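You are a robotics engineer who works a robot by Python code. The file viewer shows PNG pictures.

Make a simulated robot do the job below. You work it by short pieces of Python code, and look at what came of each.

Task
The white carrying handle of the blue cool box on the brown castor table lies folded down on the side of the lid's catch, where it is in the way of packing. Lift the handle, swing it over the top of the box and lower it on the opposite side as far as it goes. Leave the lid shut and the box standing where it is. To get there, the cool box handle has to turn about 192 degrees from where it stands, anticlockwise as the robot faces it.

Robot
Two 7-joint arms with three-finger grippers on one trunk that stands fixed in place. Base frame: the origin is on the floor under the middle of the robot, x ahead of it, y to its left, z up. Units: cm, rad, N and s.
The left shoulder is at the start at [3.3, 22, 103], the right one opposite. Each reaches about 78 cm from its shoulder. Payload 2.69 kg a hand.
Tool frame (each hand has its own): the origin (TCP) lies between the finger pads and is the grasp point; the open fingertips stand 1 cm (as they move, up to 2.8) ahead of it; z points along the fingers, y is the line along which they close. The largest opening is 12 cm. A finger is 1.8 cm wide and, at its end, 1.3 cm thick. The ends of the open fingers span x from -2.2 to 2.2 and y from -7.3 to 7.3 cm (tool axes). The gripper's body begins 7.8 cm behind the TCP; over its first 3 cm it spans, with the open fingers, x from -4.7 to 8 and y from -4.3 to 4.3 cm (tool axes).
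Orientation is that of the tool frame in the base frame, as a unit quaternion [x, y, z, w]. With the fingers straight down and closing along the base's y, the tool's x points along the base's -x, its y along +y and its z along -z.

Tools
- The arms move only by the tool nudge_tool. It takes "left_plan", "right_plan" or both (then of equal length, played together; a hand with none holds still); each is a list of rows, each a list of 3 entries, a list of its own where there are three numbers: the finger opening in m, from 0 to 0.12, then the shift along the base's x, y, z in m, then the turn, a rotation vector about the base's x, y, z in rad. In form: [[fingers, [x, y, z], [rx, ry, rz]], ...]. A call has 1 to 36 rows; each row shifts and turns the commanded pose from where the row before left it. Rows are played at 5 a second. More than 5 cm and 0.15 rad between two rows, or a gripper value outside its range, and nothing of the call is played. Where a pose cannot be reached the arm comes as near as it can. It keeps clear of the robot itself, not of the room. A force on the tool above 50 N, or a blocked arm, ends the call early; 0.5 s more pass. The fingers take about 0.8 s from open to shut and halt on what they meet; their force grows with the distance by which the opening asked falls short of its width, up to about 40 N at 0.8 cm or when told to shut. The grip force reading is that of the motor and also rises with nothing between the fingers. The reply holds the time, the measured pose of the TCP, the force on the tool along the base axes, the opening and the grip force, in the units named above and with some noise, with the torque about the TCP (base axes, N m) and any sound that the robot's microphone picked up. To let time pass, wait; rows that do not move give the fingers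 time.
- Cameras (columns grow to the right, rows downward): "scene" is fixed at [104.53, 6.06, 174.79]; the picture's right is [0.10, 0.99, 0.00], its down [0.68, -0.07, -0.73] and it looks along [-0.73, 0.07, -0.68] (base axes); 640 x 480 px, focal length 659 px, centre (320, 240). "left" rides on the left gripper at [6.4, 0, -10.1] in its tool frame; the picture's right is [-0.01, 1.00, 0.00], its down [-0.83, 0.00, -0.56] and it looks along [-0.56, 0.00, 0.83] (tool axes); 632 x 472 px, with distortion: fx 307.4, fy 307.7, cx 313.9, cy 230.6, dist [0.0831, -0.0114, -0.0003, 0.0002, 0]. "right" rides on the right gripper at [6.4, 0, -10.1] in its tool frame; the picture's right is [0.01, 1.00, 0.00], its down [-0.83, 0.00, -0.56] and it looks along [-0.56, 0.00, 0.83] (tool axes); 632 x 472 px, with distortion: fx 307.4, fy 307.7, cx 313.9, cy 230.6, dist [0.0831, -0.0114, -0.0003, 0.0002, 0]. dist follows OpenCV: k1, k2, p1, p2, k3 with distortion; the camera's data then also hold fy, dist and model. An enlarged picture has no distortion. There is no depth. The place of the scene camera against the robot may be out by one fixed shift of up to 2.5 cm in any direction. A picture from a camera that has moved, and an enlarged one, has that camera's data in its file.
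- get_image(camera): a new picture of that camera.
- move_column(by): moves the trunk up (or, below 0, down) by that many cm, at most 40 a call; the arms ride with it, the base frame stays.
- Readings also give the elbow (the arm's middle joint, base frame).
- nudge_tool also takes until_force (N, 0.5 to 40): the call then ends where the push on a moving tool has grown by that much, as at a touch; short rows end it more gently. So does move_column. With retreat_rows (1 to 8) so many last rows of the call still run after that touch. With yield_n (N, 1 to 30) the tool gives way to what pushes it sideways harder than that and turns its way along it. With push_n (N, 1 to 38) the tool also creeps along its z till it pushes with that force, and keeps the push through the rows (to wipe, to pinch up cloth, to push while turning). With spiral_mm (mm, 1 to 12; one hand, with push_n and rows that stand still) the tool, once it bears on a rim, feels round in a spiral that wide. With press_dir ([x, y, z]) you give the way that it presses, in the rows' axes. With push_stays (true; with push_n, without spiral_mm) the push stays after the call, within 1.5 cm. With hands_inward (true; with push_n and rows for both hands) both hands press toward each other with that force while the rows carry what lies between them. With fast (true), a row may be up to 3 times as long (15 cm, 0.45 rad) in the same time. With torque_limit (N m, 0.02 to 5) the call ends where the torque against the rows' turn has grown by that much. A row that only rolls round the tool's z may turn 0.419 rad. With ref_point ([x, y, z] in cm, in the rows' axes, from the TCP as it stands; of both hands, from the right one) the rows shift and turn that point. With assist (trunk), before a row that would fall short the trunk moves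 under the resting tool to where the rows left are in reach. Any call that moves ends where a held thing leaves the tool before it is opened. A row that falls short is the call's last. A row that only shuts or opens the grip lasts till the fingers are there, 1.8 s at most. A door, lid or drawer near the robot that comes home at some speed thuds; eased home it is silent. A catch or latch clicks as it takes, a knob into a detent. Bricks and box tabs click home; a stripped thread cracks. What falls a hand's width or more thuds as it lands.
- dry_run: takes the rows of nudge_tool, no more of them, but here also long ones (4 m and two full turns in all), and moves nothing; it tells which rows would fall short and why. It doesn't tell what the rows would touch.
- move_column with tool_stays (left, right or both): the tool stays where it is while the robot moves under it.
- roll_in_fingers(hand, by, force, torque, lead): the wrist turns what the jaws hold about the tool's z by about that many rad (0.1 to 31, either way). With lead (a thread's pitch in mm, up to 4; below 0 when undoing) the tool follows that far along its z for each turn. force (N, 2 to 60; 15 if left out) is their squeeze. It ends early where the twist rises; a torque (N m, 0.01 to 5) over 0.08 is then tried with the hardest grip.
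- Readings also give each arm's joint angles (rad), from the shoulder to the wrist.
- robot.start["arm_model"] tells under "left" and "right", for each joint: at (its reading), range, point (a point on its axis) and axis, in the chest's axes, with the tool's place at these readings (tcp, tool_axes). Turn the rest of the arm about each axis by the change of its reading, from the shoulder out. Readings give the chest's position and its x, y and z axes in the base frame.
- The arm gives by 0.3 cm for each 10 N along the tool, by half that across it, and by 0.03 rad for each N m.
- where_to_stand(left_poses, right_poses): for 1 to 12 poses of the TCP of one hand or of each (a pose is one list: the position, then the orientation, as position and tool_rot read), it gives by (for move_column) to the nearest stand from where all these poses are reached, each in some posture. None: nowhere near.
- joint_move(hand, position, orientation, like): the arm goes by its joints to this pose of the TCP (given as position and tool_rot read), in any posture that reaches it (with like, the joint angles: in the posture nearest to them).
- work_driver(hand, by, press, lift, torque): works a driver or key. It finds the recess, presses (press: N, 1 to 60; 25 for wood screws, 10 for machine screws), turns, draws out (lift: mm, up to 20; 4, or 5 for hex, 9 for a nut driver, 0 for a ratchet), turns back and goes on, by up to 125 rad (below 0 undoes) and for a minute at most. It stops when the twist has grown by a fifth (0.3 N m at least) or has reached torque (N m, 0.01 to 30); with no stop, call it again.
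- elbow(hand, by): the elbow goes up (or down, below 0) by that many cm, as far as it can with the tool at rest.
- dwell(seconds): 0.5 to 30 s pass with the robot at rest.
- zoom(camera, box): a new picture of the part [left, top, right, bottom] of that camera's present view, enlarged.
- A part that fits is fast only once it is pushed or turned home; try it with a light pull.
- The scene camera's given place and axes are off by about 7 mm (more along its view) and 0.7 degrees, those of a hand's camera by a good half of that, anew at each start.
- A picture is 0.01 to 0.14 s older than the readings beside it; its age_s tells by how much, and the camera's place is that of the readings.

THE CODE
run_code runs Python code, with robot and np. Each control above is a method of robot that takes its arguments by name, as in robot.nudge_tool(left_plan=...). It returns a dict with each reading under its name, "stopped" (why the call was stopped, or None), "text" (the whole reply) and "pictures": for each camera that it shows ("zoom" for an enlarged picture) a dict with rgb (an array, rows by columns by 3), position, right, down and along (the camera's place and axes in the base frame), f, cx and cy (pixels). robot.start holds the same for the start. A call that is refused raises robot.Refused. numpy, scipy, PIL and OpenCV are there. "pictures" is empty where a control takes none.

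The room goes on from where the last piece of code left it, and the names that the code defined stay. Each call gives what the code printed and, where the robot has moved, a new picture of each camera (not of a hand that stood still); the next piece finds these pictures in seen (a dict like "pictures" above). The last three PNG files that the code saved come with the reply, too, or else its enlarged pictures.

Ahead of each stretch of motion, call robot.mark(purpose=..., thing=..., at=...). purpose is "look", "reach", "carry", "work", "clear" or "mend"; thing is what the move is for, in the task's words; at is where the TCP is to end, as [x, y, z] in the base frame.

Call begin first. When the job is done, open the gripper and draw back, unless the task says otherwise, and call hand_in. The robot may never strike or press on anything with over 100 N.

Request:
begin()

```text
The code runs in /workdir/runs/start0.
clock: 0.0
left_position: [33.08, 22.02, 113.66]
left_tool_rot: [-0.001, 1.0, 0.001, 0.0]
left_contact_force: [0.6, -0.7, 0.2]
left_ft_torque: [0.03, -0.01, 0.0]
left_opening: 11.98
left_gripper_force: 0.1
left_joint angles: [2.96, 0.705, 1.225, 1.539, -0.78, -1.972, 0.859]
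left_elbow: [15.95, 38.98, 123.49]
right_position: [34.42, -22.0, 113.69]
right_tool_rot: [0.001, 1.0, 0.0, 0.001]
right_contact_force: [0.3, 0.6, -0.6]
right_ft_torque: [-0.02, 0.02, -0.03]
right_opening: 12.0
right_gripper_force: 0.1
right_joint angles: [2.96, 0.668, 1.173, 1.482, -0.785, -1.951, 0.799]
right_elbow: [16.09, -37.93, 124.05]
trunk travel left (down, up): [-39.4, 4.3]
chest position: [1.5, 0.03, 103.62]
chest axes: [[0.9483, 0.0, -0.3174], [0.0, 1.0, 0.0], [0.3174, 0.0, 0.9483]]
at 0 s; pictures: scene, right, left
```

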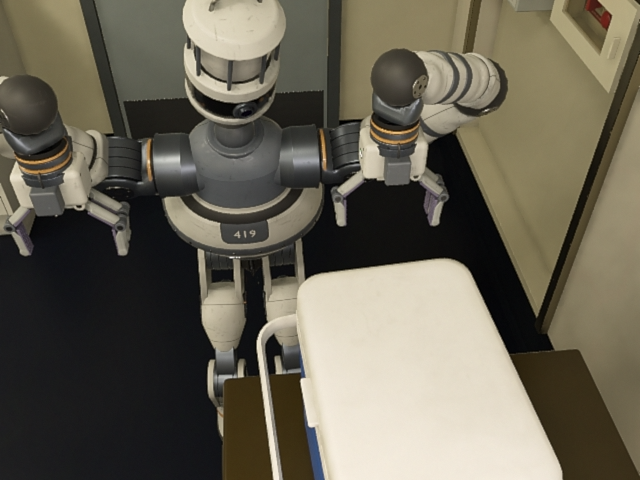

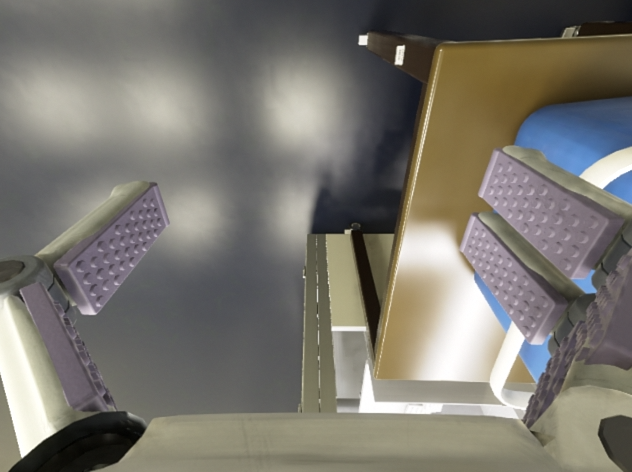

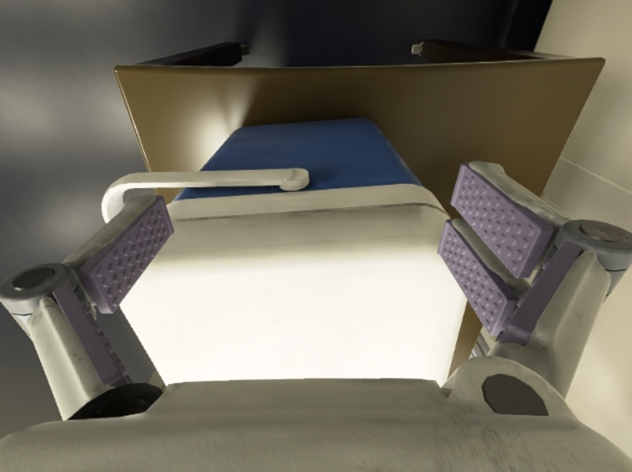

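```python
import json
from PIL import Image
s=robot.start
print([k for k in s])
for k,p in s['pictures'].items():
    print(k,{a:(b if a!='rgb' else b.shape) for a,b in p.items()})
    Image.fromarray(p['rgb']).save(f'start_{k}.png')
print(s['arm_model'])
```

```text
['stopped', 'text', 'clock', 'left_position', 'left_tool_rot', 'left_contact_force', 'left_ft_torque', 'left_opening', 'left_gripper_force', 'left_joint angles', 'left_elbow', 'right_position', 'right_tool_rot', 'right_contact_force', 'right_ft_torque', 'right_opening', 'right_gripper_force', 'right_joint angles', 'right_elbow', 'trunk travel left (down, up)', 'chest position', 'chest axes', 'pictures', 'arm_model']
scene {'position': array([104.53,   6.06, 174.79]), 'right': array([0.1011, 0.9949, 0.    ]), 'down': array([ 0.6768, -0.0688, -0.733 ]), 'along': array([-0.7292,  0.0741, -0.6803]), 'f': 659.4, 'cx': 320.0, 'cy': 240.0, 'age_s': 0.034, 'rgb': (480, 640, 3)}
right {'position': array([ 27.89, -22.09, 123.87]), 'right': array([-2.7e-03,  1.0e+00, -5.0e-04]), 'down': array([0.8311, 0.0025, 0.5561]), 'along': array([ 0.5562,  0.0011, -0.8311]), 'f': 307.4, 'cx': 313.9, 'cy': 230.6, 'fy': 307.7, 'dist': array([ 0.0831, -0.0114, -0.0003,  0.0002,  0.    ]), 'model': 'radial', 'age_s': 0.039, 'rgb': (472, 632, 3)}
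left {'position': array([ 26.58,  22.08, 123.94]), 'right': array([0.0024, 1.    , 0.0013]), 'down': array([ 0.8311, -0.0027,  0.5561]), 'along': array([ 5.561e-01, -2.000e-04, -8.311e-01]), 'f': 307.4, 'cx': 313.9, 'cy': 230.6, 'fy': 307.7, 'dist': array([ 0.0831, -0.0114, -0.0003,  0.0002,  0.    ]), 'model': 'radial', 'age_s': 0.054, 'rgb': (472, 632, 3)}
{'left': {'at': [2.96008, 0.70529, 1.22574, 1.5399, -0.77999, -1.9717, 0.85853], 'range': [[-1.15192, 2.96706], [-0.40143, 2.56563], [-2.56563, 2.56563], [0.03491, 2.51327], [-2.86234, 2.86234], [-2.00713, 2.00713], [-3.00197, 3.00197]], 'point': [[2.0, 15.42, 0.0], [2.0, 22.02, 0.0], [3.2, 27.68, 6.54], [7.26, 38.87, 23.34], [11.45, 34.78, 30.24], [19.62, 22.05, 40.51], [21.37, 22.05, 35.29]], 'axis': [[0.0, -1.0, 0.0], [-0.9836, 0.0, 0.1806], [-0.1375, -0.6482, -0.749], [0.886, 0.2576, -0.3856], [-0.4469, 0.6962, -0.5618], [-0.7169, -0.6544, -0.2406], [-0.3183, 0.0001, 0.948]], 'slides': [False, False, False, False, False, False, False], 'tcp': [26.64, 22.05, 19.61], 'tool_axes': [[-0.948, -0.0012, -0.3183], [-0.0011, 1.0, -0.0005], [0.3183, -0.0001, -0.948]]}, 'right': {'at': [2.96008, 0.66794, 1.17216, 1.48126, -0.7854, -1.95128, 0.80006], 'range': [[-1.15192, 2.96706], [-0.40143, 2.56563], [-2.56563, 2.56563], [0.03491, 2.51327], [-2.86234, 2.86234], [-2.00713, 2.00713], [-3.00197, 3.00197]], 'point': [[2.0, -15.42, 0.0], [2.0, -22.02, 0.0], [3.24, -27.43, 6.75], [7.5, -38.01, 23.88], [12.04, -34.22, 30.73], [21.1, -22.06, 40.94], [22.85, -22.06, 35.73]], 'axis': [[0.0, -1.0, 0.0], [0.9836, 0.0, -0.1806], [0.1418, -0.6193, 0.7722], [-0.863, 0.3048, 0.4029], [0.4956, 0.6652, 0.5584], [0.6794, -0.6975, 0.2279], [0.3183, 0.0003, -0.948]], 'slides': [False, False, False, False, False, False, False], 'tcp': [28.12, -22.05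, 20.05], 'tool_axes': [[-0.948, 0.0012, -0.3183], [0.001, 1.0, 0.0007], [0.3183, 0.0003, -0.948]]}}
at 0 s; pictures: start_scene.png, start_right.png, start_left.png
```

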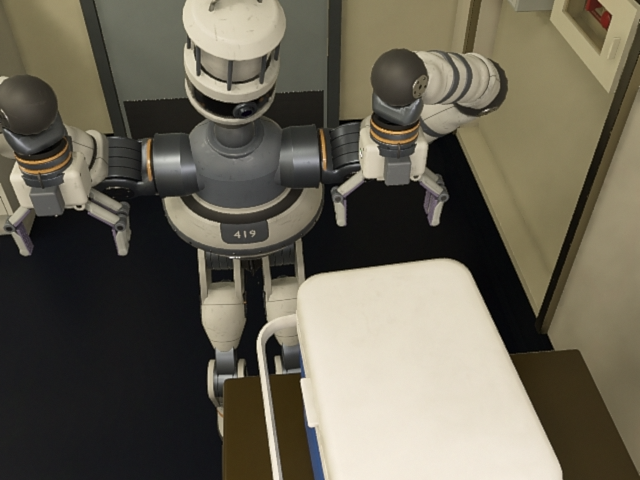

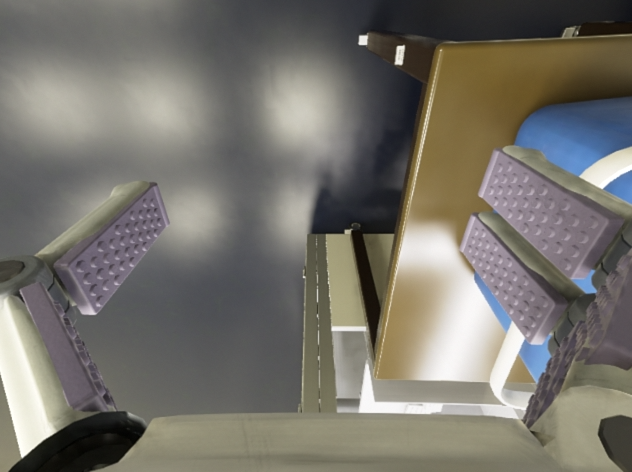

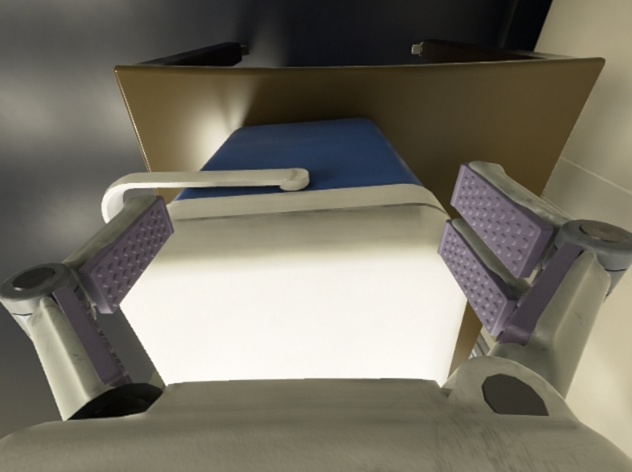

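```python
Z={}
def zoom(cam,box,name):
    r=robot.zoom(camera=cam,box=box); p=r['pictures']['zoom']; Z[name]=p
    Image.fromarray(p['rgb']).save(name+'.png'); print(name,{a:(b if a!='rgb' else b.shape) for a,b in p.items()})
    return p
zoom('scene',[200,240,520,480],'zs1')
zoom('left',[80,110,340,305],'zl1')
zoom('right',[432,90,632,440],'zr1')
```

```text
zs1 {'position': array([104.53,   6.06, 174.79]), 'right': array([0.1011, 0.9949, 0.    ]), 'down': array([ 0.6768, -0.0688, -0.733 ]), 'along': array([-0.7292,  0.0741, -0.6803]), 'f': 1318.8, 'cx': 240.0, 'cy': 0.0, 'age_s': 0.034, 'rgb': (480, 640, 3)}
zl1 {'position': array([ 26.58,  22.08, 123.94]), 'right': array([0.0024, 1.    , 0.0013]), 'down': array([ 0.8311, -0.0027,  0.5561]), 'along': array([ 5.561e-01, -2.000e-04, -8.311e-01]), 'f': 752.8, 'cx': 559.0, 'cy': 291.2, 'age_s': 0.054, 'rgb': (472, 632, 3)}
zr1 {'position': array([ 27.89, -22.09, 123.87]), 'right': array([-2.7e-03,  1.0e+00, -5.0e-04]), 'down': array([0.8311, 0.0025, 0.5561]), 'along': array([ 0.5562,  0.0011, -0.8311]), 'f': 430.4, 'cx': 197.5, 'cy': 191.3, 'age_s': 0.039, 'rgb': (472, 632, 3)}
at 0 s; pictures: zs1.png, zl1.png, zr1.png
```

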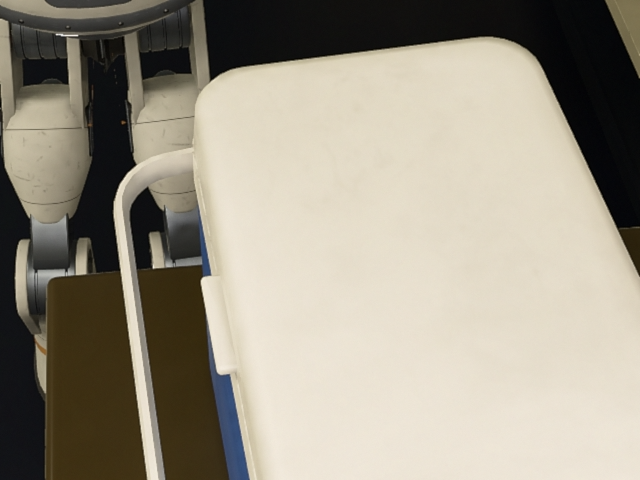

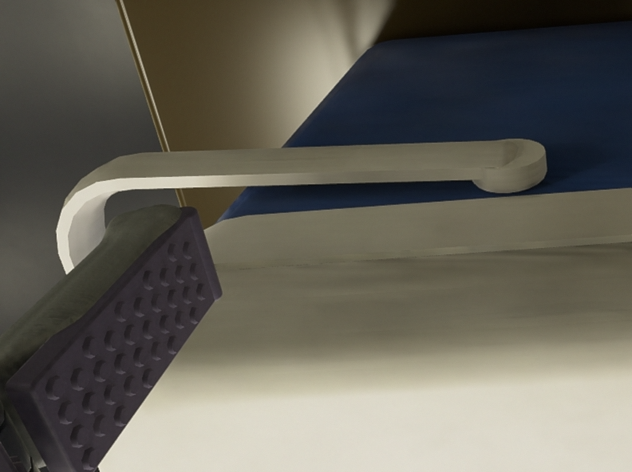

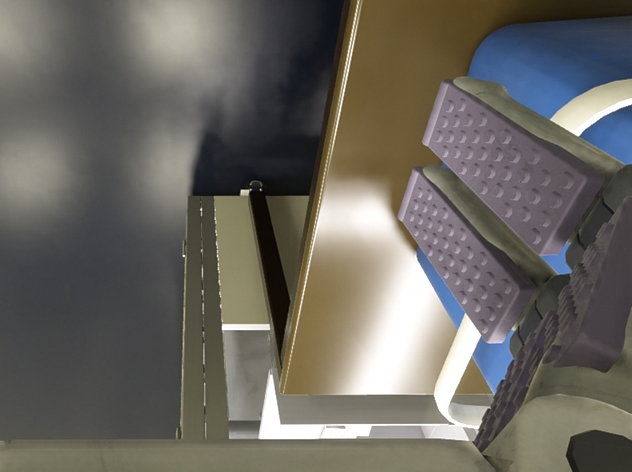

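```python
import cv2
def ray(p,u,v):
    if 'dist' in p and p.get('dist') is not None:
        K=np.array([[p['f'],0,p['cx']],[0,p.get('fy',p['f']),p['cy']],[0,0,1.]])
        x,y=cv2.undistortPointsIter(np.array([[[u,v]]],float),K,np.array(p['dist'],float),None,None,(3,100,1e-9))[0,0]
    else:
        x=(u-p['cx'])/p['f']; y=(v-p['cy'])/p['f']
    d=np.array(p['along'])+x*np.array(p['right'])+y*np.array(p['down'])
    return np.array(p['position'],float),d/np.linalg.norm(d)
def proj(p,P):
    P=np.atleast_2d(P)-p['position']
    z=P@p['along']; x=P@p['right']/z; y=P@p['down']/z
    if 'dist' in p and p.get('dist') is not None:
        k1,k2,p1,p2,k3=p['dist']; r2=x*x+y*y; c=1+k1*r2+k2*r2*r2+k3*r2**3
        x,y=x*c+2*p1*x*y+p2*(r2+2*x*x), y*c+p1*(r2+2*y*y)+2*p2*x*y
    return np.c_[p['f']*x+p['cx'],p.get('fy',p['f'])*y+p['cy']]
def tri(*rs):
    A=np.zeros((3,3));b=np.zeros(3)
    for o,d in rs:
        M=np.eye(3)-np.outer(d,d);A+=M;b+=M@o
    P=np.linalg.solve(A,b)
    return P.round(2),[round(float(np.linalg.norm(np.cross(P-o,d))),2) for o,d in rs]
def atz(r,z):
    o,d=r;return (o+d*(z-o[2])/d[2]).round(2)
S,L,R=[s['pictures'][k] for k in('scene','left','right')]
print(tri(ray(S,224,379),ray(R,441,43),ray(L,115,67)))
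print(tri(ray(R,441,43),ray(L,115,67)))
print(tri(ray(S,579,350),ray(L,605,58)))
zoom('left',[230,100,500,300],'zl2')
zoom('right',[500,90,632,220],'zr2')
zoom('right',[450,290,590,430],'zr3')
```

```text
(array([31.75, -4.83, 74.22]), [0.66, 0.97, 0.91])
(array([31.61, -5.15, 74.75]), [0.85, 0.85])
(array([32.12, 62.61, 73.45]), [0.63, 0.63])
zl2 {'position': array([ 26.58,  22.08, 123.94]), 'right': array([0.0024, 1.    , 0.0013]), 'down': array([ 0.8311, -0.0027,  0.5561]), 'along': array([ 5.561e-01, -2.000e-04, -8.311e-01]), 'f': 735.1, 'cx': 199.2, 'cy': 307.2, 'age_s': 0.054, 'rgb': (472, 632, 3)}
zr2 {'position': array([ 27.89, -22.09, 123.87]), 'right': array([-2.7e-03,  1.0e+00, -5.0e-04]), 'down': array([0.8311, 0.0025, 0.5561]), 'along': array([ 0.5562,  0.0011, -0.8311]), 'f': 1161.3, 'cx': -540.3, 'cy': 509.3, 'age_s': 0.039, 'rgb': (472, 632, 3)}
zr3 {'position': array([ 27.89, -22.09, 123.87]), 'right': array([-2.7e-03,  1.0e+00, -5.0e-04]), 'down': array([0.8311, 0.0025, 0.5561]), 'along': array([ 0.5562,  0.0011, -0.8311]), 'f': 1077.5, 'cx': -370.6, 'cy': -197.3, 'age_s': 0.039, 'rgb': (472, 632, 3)}
at 0 s; pictures: zl2.png, zr2.png, zr3.png
```

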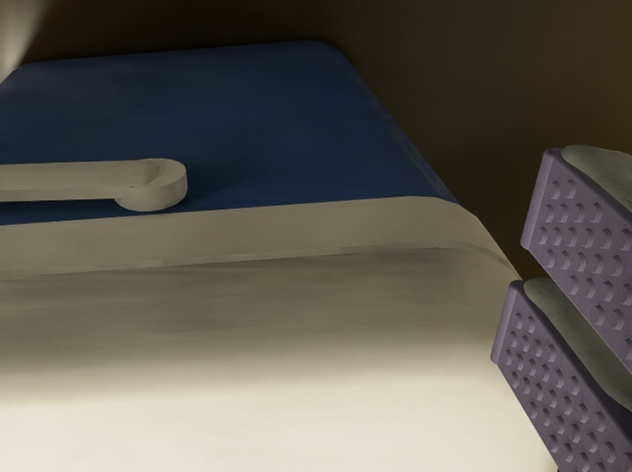

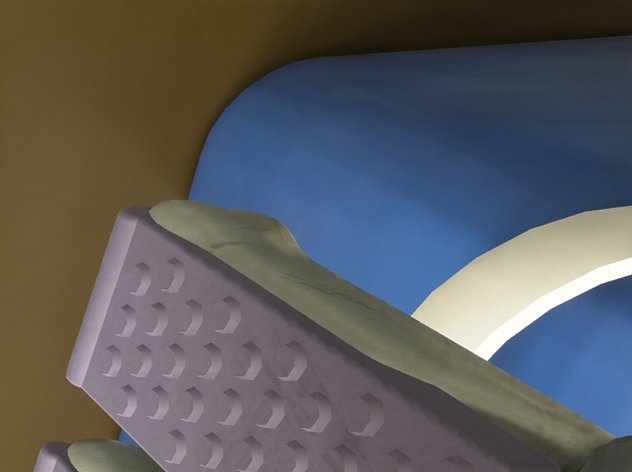

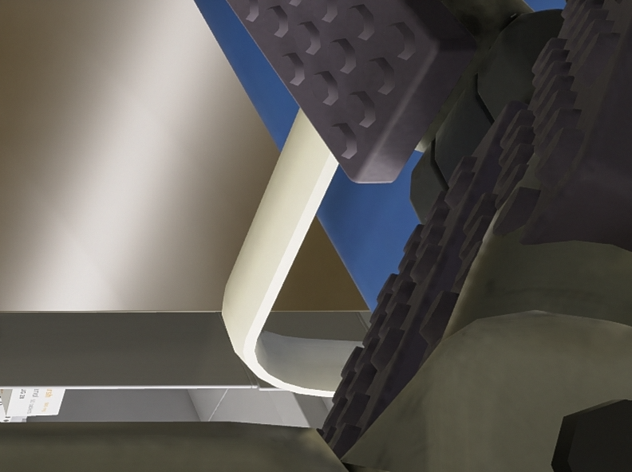

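```python
zoom('scene',[240,290,360,380],'zs2')
zoom('scene',[240,390,360,480],'zs3')
zoom('left',[90,150,210,240],'zl3')
```

```text
zs2 {'position': array([104.53,   6.06, 174.79]), 'right': array([0.1011, 0.9949, 0.    ]), 'down': array([ 0.6768, -0.0688, -0.733 ]), 'along': array([-0.7292,  0.0741, -0.6803]), 'f': 3516.8, 'cx': 426.7, 'cy': -266.7, 'age_s': 0.034, 'rgb': (480, 640, 3)}
zs3 {'position': array([104.53,   6.06, 174.79]), 'right': array([0.1011, 0.9949, 0.    ]), 'down': array([ 0.6768, -0.0688, -0.733 ]), 'along': array([-0.7292,  0.0741, -0.6803]), 'f': 3516.8, 'cx': 426.7, 'cy': -800.0, 'age_s': 0.034, 'rgb': (480, 640, 3)}
zl3 {'position': array([ 26.58,  22.08, 123.94]), 'right': array([0.0024, 1.    , 0.0013]), 'down': array([ 0.8311, -0.0027,  0.5561]), 'along': array([ 5.561e-01, -2.000e-04, -8.311e-01]), 'f': 1637.3, 'cx': 1163.0, 'cy': 422.7, 'age_s': 0.054, 'rgb': (472, 632, 3)}
at 0 s; pictures: zs2.png, zs3.png, zl3.png
```

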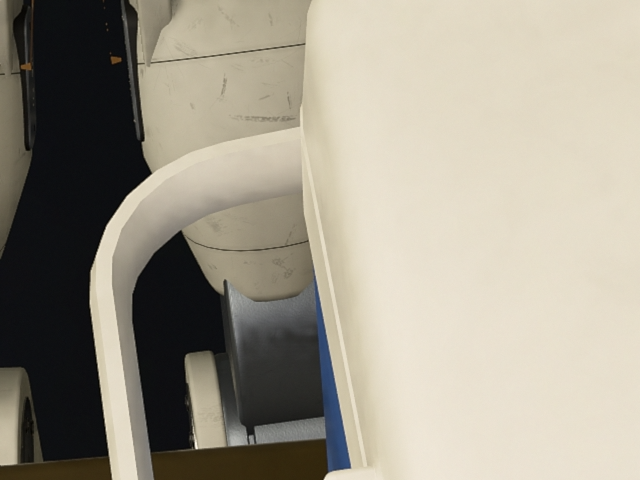

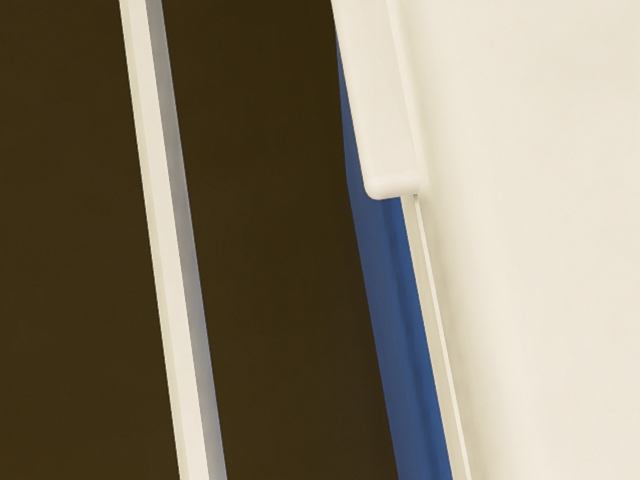

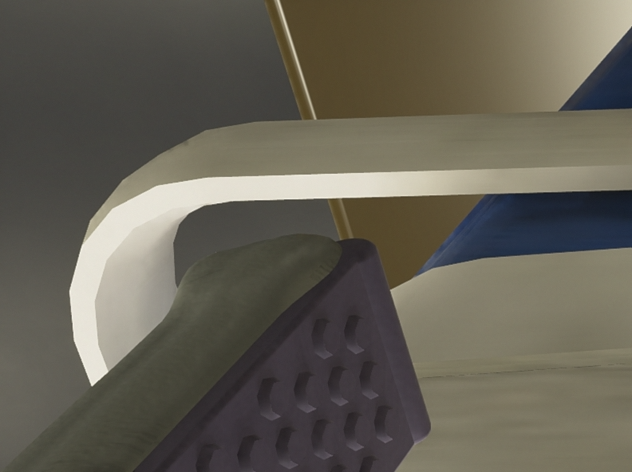

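```python
from scipy.optimize import least_squares
from scipy.spatial.transform import Rotation as Rot
obs={'zl3':[(630,177),(400,184),(215,190),(172,198),(127,218),(98,249),(83,293),(86,339),(97,377)],
'zl1':[(470,176)],
'zs2':[(300,133),(238,146),(195,161),(157,184),(131,209),(113,238),(105,272),(109,330),(127,470)],
'zs3':[(137,0),(198,479)],
'zr3':[(331,160),(290,255),(250,345),(252,364),(275,381),(330,393)],
'zr2':[(630,267),(570,290),(520,318),(483,350)]}
def frame(psi,th):
    a=np.array([np.cos(psi),np.sin(psi),0]);b=np.array([-np.sin(psi),np.cos(psi),0]);z=np.array([0,0,1.])
    return a,-b*np.cos(th)+z*np.sin(th),b*np.sin(th)+z*np.cos(th)
def curve(C,psi,th,Lh,Rr,rc,off):
    a,e,n=frame(psi,th); pts=[(-Lh,0)]
    for t in np.linspace(0,np.pi/2,16): pts.append((-Lh+rc-rc*np.cos(t),Rr-rc+rc*np.sin(t)))
    pts=pts+[(-x,y) for x,y in pts[::-1]]
    return np.array([C+a*x+e*y+n*off for x,y in pts])
def dpoly(q,U):
    A=U[:-1];B=U[1:];d=B-A;t=np.clip(((q-A)*d).sum(1)/(d*d).sum(1),0,1);r=q-(A+t[:,None]*d);D=np.linalg.norm(r,axis=1);i=D.argmin()
    return D[i]*np.sign(d[i,0]*r[i,1]-d[i,1]*r[i,0])
def adj(p,v):
    q=dict(p);Rm=Rot.from_rotvec(v[3:]).as_matrix();q['position']=p['position']+v[:3]
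    for k in('right','down','along'):q[k]=Rm@p[k]
    return q
W=1.1
def res(x):
    C=x[:3];psi,th,Lh,Rr,rc=x[3:8];cam={'s':x[8:14],'l':x[14:20],'r':x[20:26]};T1=x[26:29];T2=np.r_[x[29:31],x[28]]
    r=[];cv=curve(C,psi,th,Lh,Rr,rc,W)
    for k,o in obs.items():
        p=adj(Z[k],cam[k[1]]);U=proj(p,cv)
        r+=[dpoly(np.array(q,float),U)/3 for q in o]
    a,e,n=frame(psi,th)
    r+=list((proj(adj(Z['zl1'],cam['l']),C-a*(Lh+0.5))[0]-[512,153])/3)
    for p,c,q,T in[(S,'s',(224,379),T1),(R,'r',(441,43),T1),(L,'l',(115,67),T1),(S,'s',(579,350),T2),(L,'l',(605,58),T2)]:
        r+=list((proj(adj(p,cam[c]),T)[0]-q)/1.5)
    r+=list(cam['s'][:3]/1.3)+list(cam['s'][3:]/0.008)
    for c in 'lr': r+=list(cam[c][:3]/0.3)+list(cam[c][3:]/0.006)
    r.append((th+0.105)/0.05)
    return np.array(r)
x0=np.r_[60,22,97,0.05,-0.1,20,19,5,np.zeros(18),31.7,-5,74,32,62]
f=least_squares(res,x0);x=f.x
cov=np.linalg.inv(f.jac.T@f.jac)
print(x.round(3),f.cost);print(np.sqrt(np.diag(cov))[:8].round(3));print(f.fun.round(1))
C=x[:3];a,e,n=frame(x[3],x[4]);print('bar mid',C+e*x[6])
```

```text
[ 5.6680e+01  2.1937e+01  9.9020e+01  7.1000e-02 -1.1000e-01  1.9493e+01
  1.8629e+01  4.1360e+00 -1.2310e+00 -6.3600e-01  1.2000e-01 -3.0000e-03
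 -2.0000e-03  4.0000e-03 -2.7100e-01  1.3400e-01  1.8700e-01 -1.0000e-03
  9.0000e-03 -1.0000e-03  3.3700e-01 -1.0000e-01 -1.9300e-01 -2.0000e-03
 -5.0000e-03 -5.0000e-03  3.1569e+01 -5.2940e+00  7.4503e+01  3.1454e+01
  6.1240e+01] 8.470428516735629
[0.455 0.346 0.427 0.006 0.014 0.29  0.245 0.135]
[ 0.9  0.3 -0.2 -0.5  0.1  0.3  0.3 -0.2 -0.1 -0.   0.2  0.2 -0.3 -0.4
 -0.2  0.  -0.1  0.3  0.3 -0.3  0.1  0.2 -0.5 -0.3  0.5 -0.  -0.3 -0.1
 -0.1  0.3 -0.2 -0.  -1.4  0.5  0.9  0.4  0.9 -0.6 -1.1 -0.3  0.2  0.2
  0.1 -0.9 -0.5  0.1 -0.4 -0.2  0.4 -0.9  0.4  0.6 -0.1  1.5 -0.2  1.1
 -0.3 -0.6 -0.3 -0.8 -0.8 -0.1]
bar mid [57.99190059  3.46734571 96.97461647]
at 0 s; pictures: none, as the robot has not moved
```

```python
cam={'s':x[8:14],'l':x[14:20],'r':x[20:26]}
psi=x[3];a=np.array([np.cos(psi),np.sin(psi),0]);b=np.array([-np.sin(psi),np.cos(psi),0]);zz=np.array([0,0,1.])
def loc(P): d=np.array(P)-C; return np.array([d@a,d@b,d[2]]).round(2)
def atplane(r,P0,nrm): o,d=r; return o+d*((P0-o)@nrm)/(d@nrm)
Sa=adj(S,cam['s']);La=adj(L,cam['l'])
z3=adj(Z['zs3'],cam['s']);z1=adj(Z['zs1'],cam['s']);l2=adj(Z['zl2'],cam['l'])
for h in(101,103,105,107):
    print(h,'rim R',loc(atz(ray(z3,470,479),h)),loc(atz(ray(z3,416,200),h)),'catch',loc(atz(ray(z3,366,192),h)),loc(atz(ray(z1,201,279),h)),'lid L',loc(atz(ray(z1,545,72),h)),loc(atz(ray(Sa,560,470),h)),'near',loc(atz(ray(z1,350,53),h)))
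for A in(-18.0,-18.5,-17.5):
    print(A,[loc(atplane(ray(l2,200,v),C+a*A,a)) for v in(50,210,263,330,400)])
print('wall foot',atz(ray(Sa,541,330),0),atz(ray(Sa,470,190),0),atz(ray(La,500,45),0))
```

```text
101 rim R [  8.3  -12.74   1.98] [  1.24 -12.77   1.98] catch [  0.83 -13.9    1.98] [ -6.29 -13.89   1.98] lid L [-20.73  15.22   1.98] [11.78 14.78  1.98] near [-25.35   0.8    1.98]
103 rim R [  9.3  -12.93   3.98] [  2.43 -12.96   3.98] catch [  2.03 -14.06   3.98] [ -4.89 -14.05   3.98] lid L [-18.95  14.28   3.98] [12.68 13.84  3.98] near [-23.43   0.24   3.98]
105 rim R [ 10.3  -13.12   5.98] [  3.63 -13.15   5.98] catch [  3.23 -14.22   5.98] [ -3.5  -14.21   5.98] lid L [-17.16  13.33   5.98] [13.59 12.9   5.98] near [-21.52  -0.31   5.98]
107 rim R [ 11.31 -13.31   7.98] [  4.82 -13.34   7.98] catch [  4.44 -14.38   7.98] [ -2.09 -14.36   7.98] lid L [-15.37  12.38   7.98] [14.49 11.98  7.98] near [-19.6   -0.87   7.98]
-18.0 [array([-18.  ,   1.6 , -24.28]), array([-18.  ,   1.56,  -0.42]), array([-18.  ,   1.55,   3.65]), array([-18.  ,   1.55,   7.56]), array([-18.  ,   1.54,  10.68])]
-18.5 [array([-18.5 ,   1.63, -22.27]), array([-18.5 ,   1.6 ,   0.62]), array([-18.5 ,   1.59,   4.52]), array([-18.5 ,   1.58,   8.28]), array([-18.5 ,   1.58,  11.27])]
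-17.5 [array([-17.5 ,   1.57, -26.29]), array([-17.5 ,   1.52,  -1.46]), array([-17.5 ,   1.52,   2.77]), array([-17.5 ,   1.51,   6.85]), array([-17.5 ,   1.51,  10.09])]
wall foot [-31.4  93.3   0. ] [-107.93   89.3     0.  ] [33.96 84.44  0.  ]
at 0 s; pictures: none, as the robot has not moved
```

```python
G=dict(C=x[:3].copy(),psi=x[3],th0=x[4],Lh=x[5],R=x[6],rc=x[7])
def gpose(th,phi,back=1.3,G=G):
    a,e,n=frame(G['psi'],th)
    zt=-e*np.cos(phi)+a*np.sin(phi); xt=-(a*np.cos(phi)+e*np.sin(phi)); yt=np.cross(zt,xt)
    P=G['C']-a*(G['Lh']-G['rc'])+e*(G['R']-G['rc'])-zt*(G['rc']+back)
    return P,Rot.from_matrix(np.c_[xt,yt,zt])
def rows(poses,cur,op):
    out=[];P0,R0=cur
    ops=op if np.ndim(op) else [op]*len(poses)
    for (P,Rr),o in zip(poses,ops):
        out.append([float(o),[float(v) for v in (P-P0)/100],[float(v) for v in (Rr*R0.inv()).as_rotvec()]]);P0,R0=P,Rr
    return out
cur=(np.array(s['left_position']),Rot.from_quat(s['left_tool_rot']))
for deg in(25,35,45,55):
    phi=np.radians(deg)
    ps=[gpose(G['th0'],phi,7)]+[gpose(t,phi) for t in np.linspace(G['th0'],np.pi+0.16,14)]
    print(deg,ps[0][0].round(1),ps[1][0].round(1),ps[-1][0].round(1))
    r=robot.dry_run(left_plan=rows(ps,cur,0.06));print(r['text'])
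```

```text
25 [38.4 -3.9 96.3] [40.4  1.4 96.9] [37.7 39.8 95.9]
left hand would fall short: row 1, 2, 3, 4, 5 (row 1: the arm would meet the other arm; short by 13.1 cm and 0.716 rad; another posture of the arm reaches the last pose; with assist the robot looks for a place from which the rows are in reach)
35 [36.7 -3.  96.4] [39.6  1.8 96.9] [36.9 39.3 96. ]
left hand would fall short: row 1, 2, 3, 4 (row 1: joint 2, 6 at its end (1 is at the shoulder); short by 8.5 cm and 0.489 rad; another posture of the arm reaches the last pose; with assist the robot looks for a place from which the rows are in reach)
45 [35.1 -1.9 96.6] [38.8  2.4 97. ] [36.2 38.6 96.1]
left hand would fall short: row 1, 2, 3 (row 1: joint 2, 6 at its end (1 is at the shoulder); short by 6.6 cm and 0.401 rad; another posture of the arm reaches the last pose; with assist the robot looks for a place from which the rows are in reach)
55 [33.7 -0.5 96.7] [38.2  3.1 97.1] [35.7 37.9 96.2]
left hand would fall short: row 1, 2, 3, 7 (row 1: joint 2, 6 at its end (1 is at the shoulder); short by 4.9 cm and 0.314 rad; another posture of the arm reaches the last pose; with assist the robot looks for a place from which the rows are in reach)
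at 0 s; pictures: scene
```

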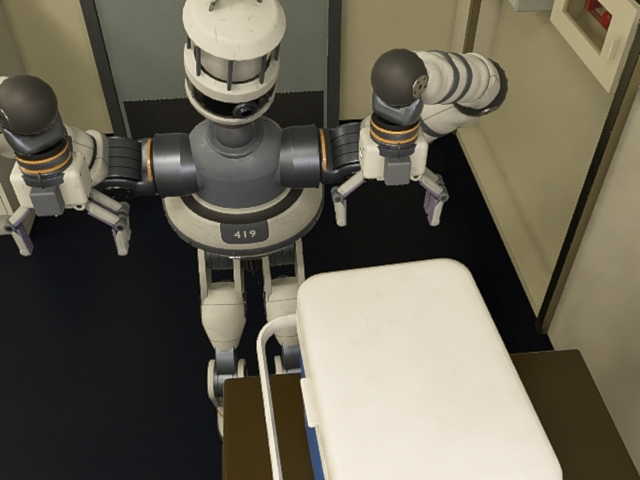

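```python
AM=s['arm_model'];CP=np.array(s['chest position']);CA=np.array(s['chest axes']).T
def rv(ax,t):
    K=np.array([[0,-ax[2],ax[1]],[ax[2],0,-ax[0]],[-ax[1],ax[0],0]]);return np.eye(3)+np.sin(t)*K+(1-np.cos(t))*K@K
def fk(q,h='left',dz=0):
    m=AM[h];Rm=np.eye(3);t=np.zeros(3);pts=[]
    for i in range(7):
        ax=np.array(m['axis'][i]);ax/=np.linalg.norm(ax);p=np.array(m['point'][i]);pts.append(Rm@p+t)
        Ri=rv(ax,q[i]-m['at'][i]);t=t+Rm@(p-Ri@p);Rm=Rm@Ri
    o=CP+[0,0,dz]
    return CA@(Rm@np.array(m['tcp'])+t)+o,CA@Rm@np.array(m['tool_axes']).T,np.array(pts)@CA.T+o
q0=np.array(s['left_joint angles']);print(fk(q0))
def ik(P,Rr,q,h='left',dz=0,mg=0.0):
    rg=np.array(AM[h]['range']);mid=rg.mean(1);hf=(rg[:,1]-rg[:,0])/2
    Rt=Rr.as_matrix()
    def f(q):
        p,Rm,_=fk(q,h,dz);return np.r_[p-P,20*Rot.from_matrix(Rm@Rt.T).as_rotvec(),0.1*((q-mid)/hf)**5]
    r=least_squares(f,np.clip(q,rg[:,0]+1e-3,rg[:,1]-1e-3),bounds=(rg[:,0],rg[:,1]),max_nfev=60)
    return r.x,np.linalg.norm(r.fun[:6]),np.minimum(r.x-rg[:,0],rg[:,1]-r.x).min()
def gp(th,thh,phi,ag,back,G=G):
    # grip on straight bar at ag along the axis; hand angle thh
    a,e,n=frame(G['psi'],th);_,eh,nh=frame(G['psi'],thh)
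    zt=-eh*np.cos(phi)+a*np.sin(phi); xt=-(a*np.cos(phi)+eh*np.sin(phi)); yt=np.cross(zt,xt)
    return G['C']+a*ag+e*G['R']-zt*back,Rot.from_matrix(np.c_[xt,yt,zt])
for ag in(-12,-6):
  for ph in(0,20,40):
    for th,thh in((-6,15),(-6,30),(-6,45),(90,90),(186,140),(186,160),(186,186)):
        P,Rr=gp(np.radians(th),np.radians(thh),np.radians(ph),ag,1.3)
        q,err,mg=ik(P,Rr,q0);pts=fk(q)[2]
        print(ag,ph,th,thh,'err %.2f mg %.2f'%(err,mg),q.round(2),'el',pts[3].round(0),'wr',pts[5].round(0))
```

```text
(array([ 33.00080174,  22.09367256, 113.75892904]), array([[-1.00001449e+00, -2.61134865e-03,  4.31794230e-04],
       [-2.60940740e-03,  9.99997320e-01,  1.39393466e-05],
       [-4.31949442e-04, -1.10582214e-05, -1.00001718e+00]]), array([[  3.3966    ,  15.45      , 102.9852    ],
       [  3.3966    ,  22.05      , 102.9852    ],
       [  6.61161516,  27.7080715 , 108.80738143],
       [ 15.79827624,  38.89360807, 123.45092631],
       [ 21.96724314,  34.80999893, 128.66275943],
       [ 32.98879472,  22.09115582, 135.80655605],
       [ 32.98864545,  22.09178074, 130.30097943]]))
-12 0 -6 15 err 8.61 mg 0.00 [ 2.46 -0.4   0.85  1.05 -1.27 -2.01  0.91] el [ 26.   9. 115.] wr [ 41. -13. 108.]
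-12 0 -6 30 err 5.52 mg 0.00 [ 2.45 -0.4   0.89  0.9  -1.18 -2.01  0.9 ] el [ 26.   9. 115.] wr [ 43. -13. 111.]
-12 0 -6 45 err 2.54 mg 0.00 [ 2.42 -0.4   0.92  0.72 -1.1  -2.01  0.85] el [ 27.   9. 115.] wr [ 45. -12. 114.]
-12 0 90 90 err 0.59 mg 0.00 [ 2.91 -0.01  0.02  0.56 -0.   -2.01  0.09] el [ 21.  22. 126.] wr [ 44.  21. 141.]
-12 0 186 140 err 0.00 mg 0.23 [ 2.48  1.08  0.87  0.87 -0.4  -1.78 -0.12] el [ 17.  47. 110.] wr [ 42.  57. 112.]
-12 0 186 160 err 0.00 mg 0.07 [ 2.2   1.05  0.94  0.62 -0.03 -1.94 -0.24] el [ 20.  46. 106.] wr [ 42.  61. 105.]
-12 0 186 186 err 0.87 mg 0.00 [ 1.59  1.07  1.8   0.55  0.   -2.01 -0.11] el [19. 46. 99.] wr [41. 62. 95.]
-12 20 -6 15 err 4.79 mg 0.00 [ 2.45 -0.4   0.95  1.2  -1.52 -2.01  0.92] el [ 26.   9. 115.] wr [ 37. -14. 105.]
-12 20 -6 30 err 1.75 mg 0.00 [ 2.43 -0.4   1.02  1.06 -1.46 -2.01  0.96] el [ 26.   8. 115.] wr [ 38. -15. 109.]
-12 20 -6 45 err 0.00 mg 0.05 [ 2.51 -0.35  1.03  1.05 -1.31 -1.89  1.02] el [ 26.  10. 117.] wr [ 39. -13. 113.]
-12 20 90 90 err 0.00 mg 0.12 [ 2.82  0.53  1.4   1.19 -1.17 -1.88  0.74] el [ 20.  34. 124.] wr [ 37.  21. 140.]
-12 20 186 140 err 0.00 mg 0.61 [ 2.17  1.48  1.55  1.41 -0.77 -1.4   0.19] el [  9.  51. 104.] wr [ 34.  56. 111.]
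-12 20 186 160 err 0.00 mg 0.63 [ 2.07  1.49  1.44  1.27 -0.34 -1.38 -0.01] el [  8.  51. 103.] wr [ 34.  60. 105.]
-12 20 186 186 err 0.00 mg 0.52 [ 2.03  1.43  1.09  1.16  0.29 -1.48 -0.29] el [ 10.  51. 103.] wr [34. 61. 95.]
-12 40 -6 15 err 1.09 mg 0.00 [ 2.45 -0.4   1.    1.41 -1.72 -2.01  0.99] el [ 26.   8. 115.] wr [ 32. -15. 102.]
-12 40 -6 30 err 0.00 mg 0.05 [ 2.53 -0.36  1.04  1.42 -1.61 -1.89  1.13] el [ 26.  10. 118.] wr [ 32. -14. 106.]
-12 40 -6 45 err 0.00 mg 0.18 [ 2.59 -0.22  1.12  1.54 -1.56 -1.76  1.29] el [ 26.  13. 120.] wr [ 32. -11. 110.]
-12 40 90 90 err 0.00 mg 0.23 [ 2.71  0.74  1.67  1.66 -1.49 -1.78  0.99] el [ 19.  40. 120.] wr [ 30.  20. 136.]
-12 40 186 140 err 0.00 mg 0.70 [ 2.12  1.75  1.58  1.82 -0.9  -0.94  0.33] el [  1.  51. 102.] wr [ 27.  52. 109.]
-12 40 186 160 err 0.00 mg 0.79 [ 2.03  1.77  1.47  1.72 -0.41 -0.86  0.05] el [  1.  51. 102.] wr [ 27.  55. 103.]
-12 40 186 186 err 0.00 mg 0.83 [ 1.98  1.73  1.24  1.64  0.26 -0.94 -0.31] el [  1.  51. 102.] wr [27. 56. 95.]
-6 0 -6 15 err 9.50 mg 0.00 [ 2.31 -0.4   0.88  0.82 -1.55 -2.01  0.72] el [ 28.   9. 112.] wr [ 45. -12. 107.]
-6 0 -6 30 err 7.02 mg 0.00 [ 2.3  -0.4   0.96  0.67 -1.47 -2.01  0.72] el [ 28.   9. 112.] wr [ 46. -11. 111.]
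-6 0 -6 45 err 4.69 mg 0.00 [ 2.27 -0.4   1.08  0.49 -1.45 -2.01  0.68] el [ 28.   8. 111.] wr [ 48. -10. 114.]
-6 0 90 90 err 3.32 mg 0.00 [ 2.73 -0.01  0.01  0.28  0.   -2.01  0.08] el [ 25.  22. 123.] wr [ 46.  22. 139.]
-6 0 186 140 err 1.23 mg 0.02 [ 2.21  0.73  0.61  0.2   0.03 -1.99 -0.29] el [ 26.  40. 108.] wr [ 47.  57. 112.]
-6 0 186 160 err 2.53 mg 0.00 [ 2.02  0.85  1.07  0.23  0.   -2.01 -0.22] el [ 25.  42. 104.] wr [ 45.  60. 105.]
-6 0 186 186 err 3.59 mg 0.00 [ 1.67  0.9   1.75  0.28  0.   -2.01 -0.09] el [23. 43. 99.] wr [43. 61. 95.]
-6 20 -6 15 err 4.89 mg 0.00 [ 2.28 -0.4   0.98  0.93 -1.81 -2.01  0.7 ] el [ 28.   9. 111.] wr [ 42. -14. 105.]
-6 20 -6 30 err 2.51 mg 0.00 [ 2.26 -0.4   1.11  0.79 -1.78 -2.01  0.73] el [ 28.   8. 111.] wr [ 43. -14. 109.]
-6 20 -6 45 err 0.19 mg 0.00 [ 2.22 -0.4   1.31  0.62 -1.85 -2.01  0.72] el [ 28.   8. 110.] wr [ 45. -13. 113.]
-6 20 90 90 err 0.00 mg 0.19 [ 2.77  0.35  1.22  0.81 -1.13 -1.82  0.49] el [ 22.  29. 124.] wr [ 43.  21. 140.]
-6 20 186 140 err 0.00 mg 0.61 [ 2.3   1.25  1.29  1.09 -0.64 -1.4   0.05] el [ 15.  49. 107.] wr [ 40.  56. 111.]
-6 20 186 160 err 0.00 mg 0.56 [ 2.2   1.22  1.13  0.92 -0.15 -1.45 -0.14] el [ 15.  49. 106.] wr [ 40.  60. 105.]
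-6 20 186 186 err 0.00 mg 0.41 [ 1.71  1.17  1.49  0.76  0.23 -1.6  -0.18] el [ 17.  48. 100.] wr [40. 61. 95.]
-6 40 -6 15 err 0.30 mg 0.00 [ 2.26 -0.4   1.01  1.1  -2.   -2.01  0.75] el [ 28.   8. 111.] wr [ 38. -15. 102.]
-6 40 -6 30 err 0.00 mg 0.06 [ 2.39 -0.34  1.02  1.17 -1.79 -1.86  0.94] el [ 27.  10. 114.] wr [ 38. -13. 106.]
-6 40 -6 45 err 0.00 mg 0.18 [ 2.47 -0.22  1.08  1.3  -1.69 -1.72  1.1 ] el [ 27.  13. 117.] wr [ 38. -11. 110.]
-6 40 90 90 err 0.00 mg 0.31 [ 2.65  0.65  1.63  1.44 -1.57 -1.7   0.84] el [ 21.  37. 120.] wr [ 36.  20. 136.]
-6 40 186 140 err 0.00 mg 0.85 [ 2.11  1.55  1.53  1.59 -0.87 -0.92  0.27] el [  7.  51. 104.] wr [ 33.  53. 109.]
-6 40 186 160 err 0.00 mg 0.93 [ 2.03  1.56  1.44  1.49 -0.35 -0.87  0.01] el [  7.  51. 103.] wr [ 33.  56. 103.]
-6 40 186 186 err 0.00 mg 1.04 [ 1.92  1.52  1.27  1.41  0.34 -0.97 -0.32] el [  8.  51. 102.] wr [33. 57. 95.]
at 0 s; pictures: none, as the robot has not moved
```

```python
from scipy.interpolate import PchipInterpolator as PC
from scipy.spatial.transform import Slerp
PHI=np.radians(32);AG=-11.0
hs=PC([-10,-6,15,37,60,90,145,186,200],[40,40,41,47,63,90,143,176,184])
def sw(thd,back=1.3,G=G): return gp(np.radians(thd),np.radians(float(hs(thd))),PHI,AG,back,G)
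th0=np.degrees(G['th0'])
pre=sw(th0,7.5);gr=sw(th0)
print(pre[0],gr[0])
def bez(Ps,t):
    Ps=[np.array(p,float) for p in Ps]
    while len(Ps)>1: Ps=[p*(1-t)+q*t for p,q in zip(Ps,Ps[1:])]
    return Ps[0]
sl=Slerp([0,1],Rot.concatenate([cur[1],pre[1]]))
zt=pre[1].as_matrix()[:,2]
ctrl=[cur[0],cur[0]+[0.5,-12,0],pre[0]-zt*4+[0,1.5,3],pre[0]]
N=16
ts=np.linspace(0,1,N+1)[1:]
reach=[(bez(ctrl,t),sl(min(1,t*1.1))) for t in ts]
curR=(np.array(s['right_position']),Rot.from_quat(s['right_tool_rot']))
def sm(t): t=np.clip(t,0,1);return t*t*(3-2*t)
reachR=[(curR[0]+np.array([-2,-16,0])*sm((i+1)/7),curR[1]) for i in range(N)]
def handcam(P,Rr):
    M=Rr.as_matrix();p=dict(L);M0=cur[1].as_matrix()
    p['position']=P+M@M0.T@(L['position']-cur[0])
    for k in('right','down','along'):p[k]=M@M0.T@L[k]
    return p
piv=C-a*20
q=q0
for P,Rr in reach:
    q,err,mg=ik(P,Rr,q);pts=fk(q)[2]
    print(P.round(1),loc(P),proj(handcam(P,Rr),piv).round(0),round(mg,2),pts[5].round(0))
sws=[sw(t) for t in np.linspace(th0,190,17)]+[sw(186,9)]
allL=reach+sws;allR=reachR+[reachR[-1]]*len(sws)
r=robot.dry_run(left_plan=rows(allL,cur,0.05),right_plan=rows(allR,curR,0.12));print(r['text'])
for P,Rr in sws:
    q,err,mg=ik(P,Rr,q);pts=fk(q)[2]
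    print(P.round(1),round(mg,2),q.round(2),pts[3].round(0),pts[5].round(0))
```

```text
[ 43.40020866  -2.45333914 101.06297753] [46.39217799  1.7970335  97.68326572]
[ 33.3  19.8 113.6] [-23.52  -0.52  14.56] [[312. 159.]] 0.01 [ 33.  18. 136.]
[ 33.6  17.5 113.3] [-23.35  -2.82  14.31] [[330. 149.]] 0.03 [ 32.  15. 135.]
[ 34.1  15.2 112.9] [-23.05  -5.12  13.92] [[348. 135.]] 0.05 [ 32.  11. 135.]
[ 34.6  13.  112.4] [-22.63  -7.39  13.4 ] [[367. 120.]] 0.06 [ 32.   8. 134.]
[ 35.3  10.8 111.8] [-22.11  -9.62  12.76] [[386. 101.]] 0.08 [ 31.   4. 133.]
[ 36.1   8.7 111. ] [-21.51 -11.77  12.02] [[406.  79.]] 0.1 [ 31.   1. 131.]
[ 36.9   6.7 110.2] [-20.85 -13.81  11.19] [[426.  55.]] 0.11 [ 31.  -2. 130.]
[ 37.7   4.8 109.3] [-20.14 -15.73  10.28] [[447.  28.]] 0.12 [ 32.  -5. 128.]
[ 38.6   3.1 108.3] [-19.41 -17.5    9.32] [[468.  -2.]] 0.13 [ 32.  -8. 126.]
[ 39.4   1.6 107.3] [-18.66 -19.08   8.31] [[489. -35.]] 0.13 [ 32. -10. 124.]
[ 40.3   0.3 106.3] [-17.92 -20.46   7.26] [[509. -70.]] 0.12 [ 32. -12. 122.]
[ 41.   -0.8 105.2] [-17.21 -21.61   6.2 ] [[ 529. -107.]] 0.1 [ 32. -14. 120.]
[ 41.8  -1.7 104.1] [-16.54 -22.51   5.13] [[ 547. -145.]] 0.04 [ 32. -16. 118.]
[ 42.4  -2.3 103.1] [-15.93 -23.12   4.07] [[ 564. -183.]] 0.0 [ 32. -17. 116.]
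[ 43.   -2.5 102.1] [-15.41 -23.42   3.04] [[ 586. -210.]] 0.0 [ 32. -17. 114.]
[ 43.4  -2.5 101.1] [-14.97 -23.39   2.04] [[ 616. -222.]] 0.0 [ 33. -17. 113.]
left hand would fall short: row 14, 15, 16 (row 14: the arm would meet the robot's body; short by 0.5 cm and 0.035 rad; another posture of the arm reaches the last pose; with assist the robot looks for a place from which the rows are in reach)
right hand would fall short: row 3, 4, 5, 6, 7, 8, 9, 10, 11, 12, 13, 14, 15, 16, 17, 18, 19, 20, 21, 22, 23, 24, 25, 26, 27, 28, 29, 30, 31, 32, 33, 34 (row 3: joint 1, 6 at its end (1 is at the shoulder); short by 2.5 cm and 0.0 rad; another posture of the arm reaches the last pose; with assist the robot looks for a place from which the rows are in reach)
[46.4  1.8 97.7] 0.08 [ 2.52 -0.32  1.06  1.27 -1.49 -1.84  1.11] [ 26.  11. 118.] [ 36. -13. 110.]
[ 46.4   1.8 101.7] 0.09 [ 2.61 -0.31  1.07  1.23 -1.45 -1.85  1.02] [ 25.  11. 120.] [ 36. -13. 114.]
[ 46.3   2.6 105.6] 0.12 [ 2.69 -0.28  1.08  1.21 -1.41 -1.86  0.94] [ 23.  12. 122.] [ 36. -12. 118.]
[ 46.2   4.3 109.2] 0.16 [ 2.77 -0.2   1.11  1.22 -1.38 -1.85  0.88] [ 22.  14. 124.] [ 35. -10. 122.]
[ 46.    6.8 112.5] 0.15 [ 2.82 -0.07  1.16  1.25 -1.37 -1.85  0.86] [ 22.  17. 125.] [ 35.  -6. 127.]
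[ 45.8   9.9 115.2] 0.14 [ 2.83  0.1   1.26  1.31 -1.39 -1.85  0.86] [ 21.  22. 126.] [ 35.  -1. 131.]
[ 45.6  13.5 117.2] 0.15 [ 2.82  0.29  1.37  1.36 -1.4  -1.85  0.87] [ 21.  28. 126.] [ 34.   6. 135.]
[ 45.3  17.6 118.4] 0.17 [ 2.79  0.49  1.48  1.41 -1.4  -1.83  0.88] [ 21.  33. 124.] [ 34.  14. 137.]
[ 45.   21.7 118.7] 0.2 [ 2.73  0.68  1.6   1.46 -1.38 -1.8   0.87] [ 20.  38. 121.] [ 33.  21. 137.]
[ 44.7  25.9 118.2] 0.26 [ 2.66  0.87  1.7   1.49 -1.34 -1.75  0.86] [ 18.  43. 118.] [ 33.  29. 136.]
[ 44.4  29.8 116.7] 0.35 [ 2.56  1.06  1.78  1.52 -1.26 -1.66  0.82] [ 16.  46. 114.] [ 32.  37. 134.]
[ 44.1  33.4 114.4] 0.47 [ 2.46  1.24  1.81  1.53 -1.14 -1.53  0.75] [ 13.  49. 110.] [ 32.  44. 129.]
[ 43.9  36.4 111.5] 0.61 [ 2.35  1.4   1.78  1.53 -0.97 -1.39  0.64] [ 10.  50. 107.] [ 31.  50. 124.]
[ 43.8  38.6 108. ] 0.72 [ 2.25  1.52  1.7   1.52 -0.75 -1.25  0.47] [  7.  51. 105.] [ 31.  54. 117.]
[ 43.7  40.1 104.1] 0.83 [ 2.14  1.6   1.58  1.5  -0.48 -1.15  0.25] [  5.  51. 103.] [ 31.  57. 110.]
[43.6 40.8 99.9] 0.91 [ 2.03  1.63  1.45  1.47 -0.18 -1.1  -0.  ] [  5.  51. 103.] [ 31.  58. 103.]
[43.6 40.5 95.8] 0.89 [ 1.93  1.6   1.31  1.44  0.12 -1.11 -0.26] [  5.  51. 102.] [31. 58. 96.]
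[39.1 46.9 97.6] 0.66 [ 1.96  1.68  1.37  1.27  0.   -1.35 -0.16] [  3.  51. 102.] [26. 65. 99.]
at 0 s; pictures: scene
```

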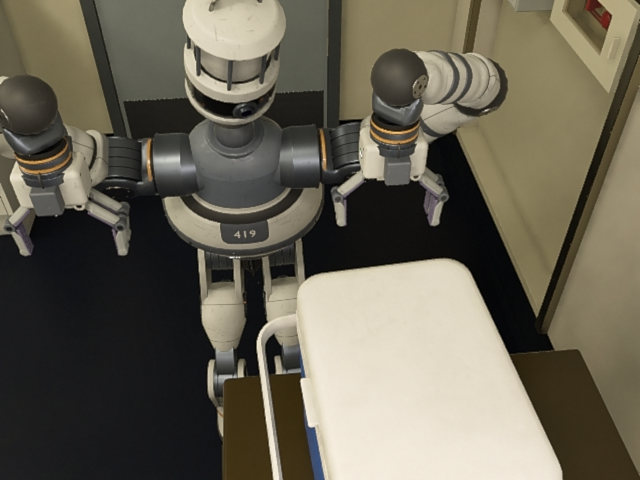

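```python
hs=PC([-10,-6,15,37,60,90,145,186,200],[45,45,45.2,48,63,90,143,174,182])
pre=sw(th0,6.0);gr=sw(th0,0.9)
sl=Slerp([0,1],Rot.concatenate([cur[1],pre[1]]))
zt=pre[1].as_matrix()[:,2]
ctrl=[cur[0],cur[0]+[0.5,-12,0],pre[0]-zt*3+[0,1.5,4],pre[0]]
reach=[(bez(ctrl,t),sl(t)) for t in ts]
reachR=[(curR[0]+np.array([0,-16,-8])*sm((i+1)/8),curR[1]) for i in range(N)]
def handpts(P,Rr,op):
    tip=2.8 if op<8 else 2.0
    pts=[(xx,sg*(op/2+dy),z_) for xx in(-2.2,0,2.2) for sg in(-1,1) for dy in(0,1.3) for z_ in(tip,tip-1,tip-2,tip-4)]
    pts=[(xx if y_>0 else xx*0.41,y_,z_) for xx,y_,z_ in pts]
    pts+=[(xx,sg*max(op/2+2.5,5.5),-3.5) for xx in(-2.2,2.2) for sg in(-1,1)]
    pts+=[(xx,yy,z_) for xx in(-4.7,0,8) for yy in(-4.3,0,4.3) for z_ in(-7.8,-11)]
    return P+np.array(pts)@Rr.as_matrix().T
def dbox(pts,G=G):
    a,e,n=frame(G['psi'],0);d=pts-G['C'];l=np.c_[d@a,-d@e,d[:,2]]
    def rb(c,h,r): q=np.abs(l-c)-(np.array(h)-r);return np.linalg.norm(np.maximum(q,0),axis=1)+np.minimum(q.max(1),0)-r
    return min(rb([0,0,-7.5],[18.3,13.1,17.5],2).min(),rb([0,-13.5,4],[3.5,0.8,2.5],0.3).min())
def dhandle(pts,th):
    cv=curve(G['C'],G['psi'],th,G['Lh'],G['R'],G['rc'],0);cv=np.vstack([np.linspace(p,q,30) for p,q in zip(cv,cv[1:])])
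    return np.linalg.norm(pts[:,None]-cv[None],axis=2).min()
opsL=np.maximum(5.5,12-1.3*np.arange(1,N+1))
for (P,Rr),o in zip(reach+[gr],list(opsL)+[5.5]):
    hp=handpts(P,Rr,o);print(P.round(1),round(dbox(hp),1),round(dhandle(hp,G['th0']),1))
for t in range(-6,190,12):
    print(t,round(dbox(handpts(*sw(t),2.3)),2),end='; ')
sws=[gr]+[sw(t) for t in np.linspace(th0,190,17)][1:]+[sw(186,9)]
allL=reach+sws;allR=reachR+[reachR[-1]]*len(sws)
r=robot.dry_run(left_plan=rows(allL,cur,0.05),right_plan=rows(allR,curR,0.12));print(r['text'])
```

```text
[ 33.3  19.8 113.6] 4.7 13.3
[ 33.6  17.6 113.3] 4.5 13.0
[ 34.2  15.4 112.9] 4.1 12.6
[ 34.8  13.3 112.4] 2.9 11.2
[ 35.6  11.3 111.8] 2.0 10.6
[ 36.4   9.3 111. ] 1.2 9.8
[ 37.3   7.5 110.2] 0.2 8.9
[ 38.2   5.8 109.3] -0.5 7.9
[ 39.2   4.2 108.3] -0.5 7.0
[ 40.1   2.9 107.3] 0.0 6.1
[ 41.    1.6 106.2] 1.1 5.4
[ 41.8   0.6 105.1] 1.8 4.8
[ 42.6  -0.2 103.9] 2.6 4.2
[ 43.2  -0.7 102.8] 3.2 3.9
[ 43.7  -1.1 101.7] 3.6 3.7
[ 44.1  -1.1 100.6] 3.6 3.2
[46.6  2.1 97.5] 0.6 2.8
-6 1.97; 6 1.97; 18 1.16; 30 -0.0; 42 1.36; 54 2.41; 66 4.47; 78 6.02; 90 6.19; 102 5.34; 114 3.8; 126 1.69; 138 0.63; 150 1.23; 162 2.04; 174 3.13; 186 3.12; every row is in reach
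at 0 s; pictures: scene
```

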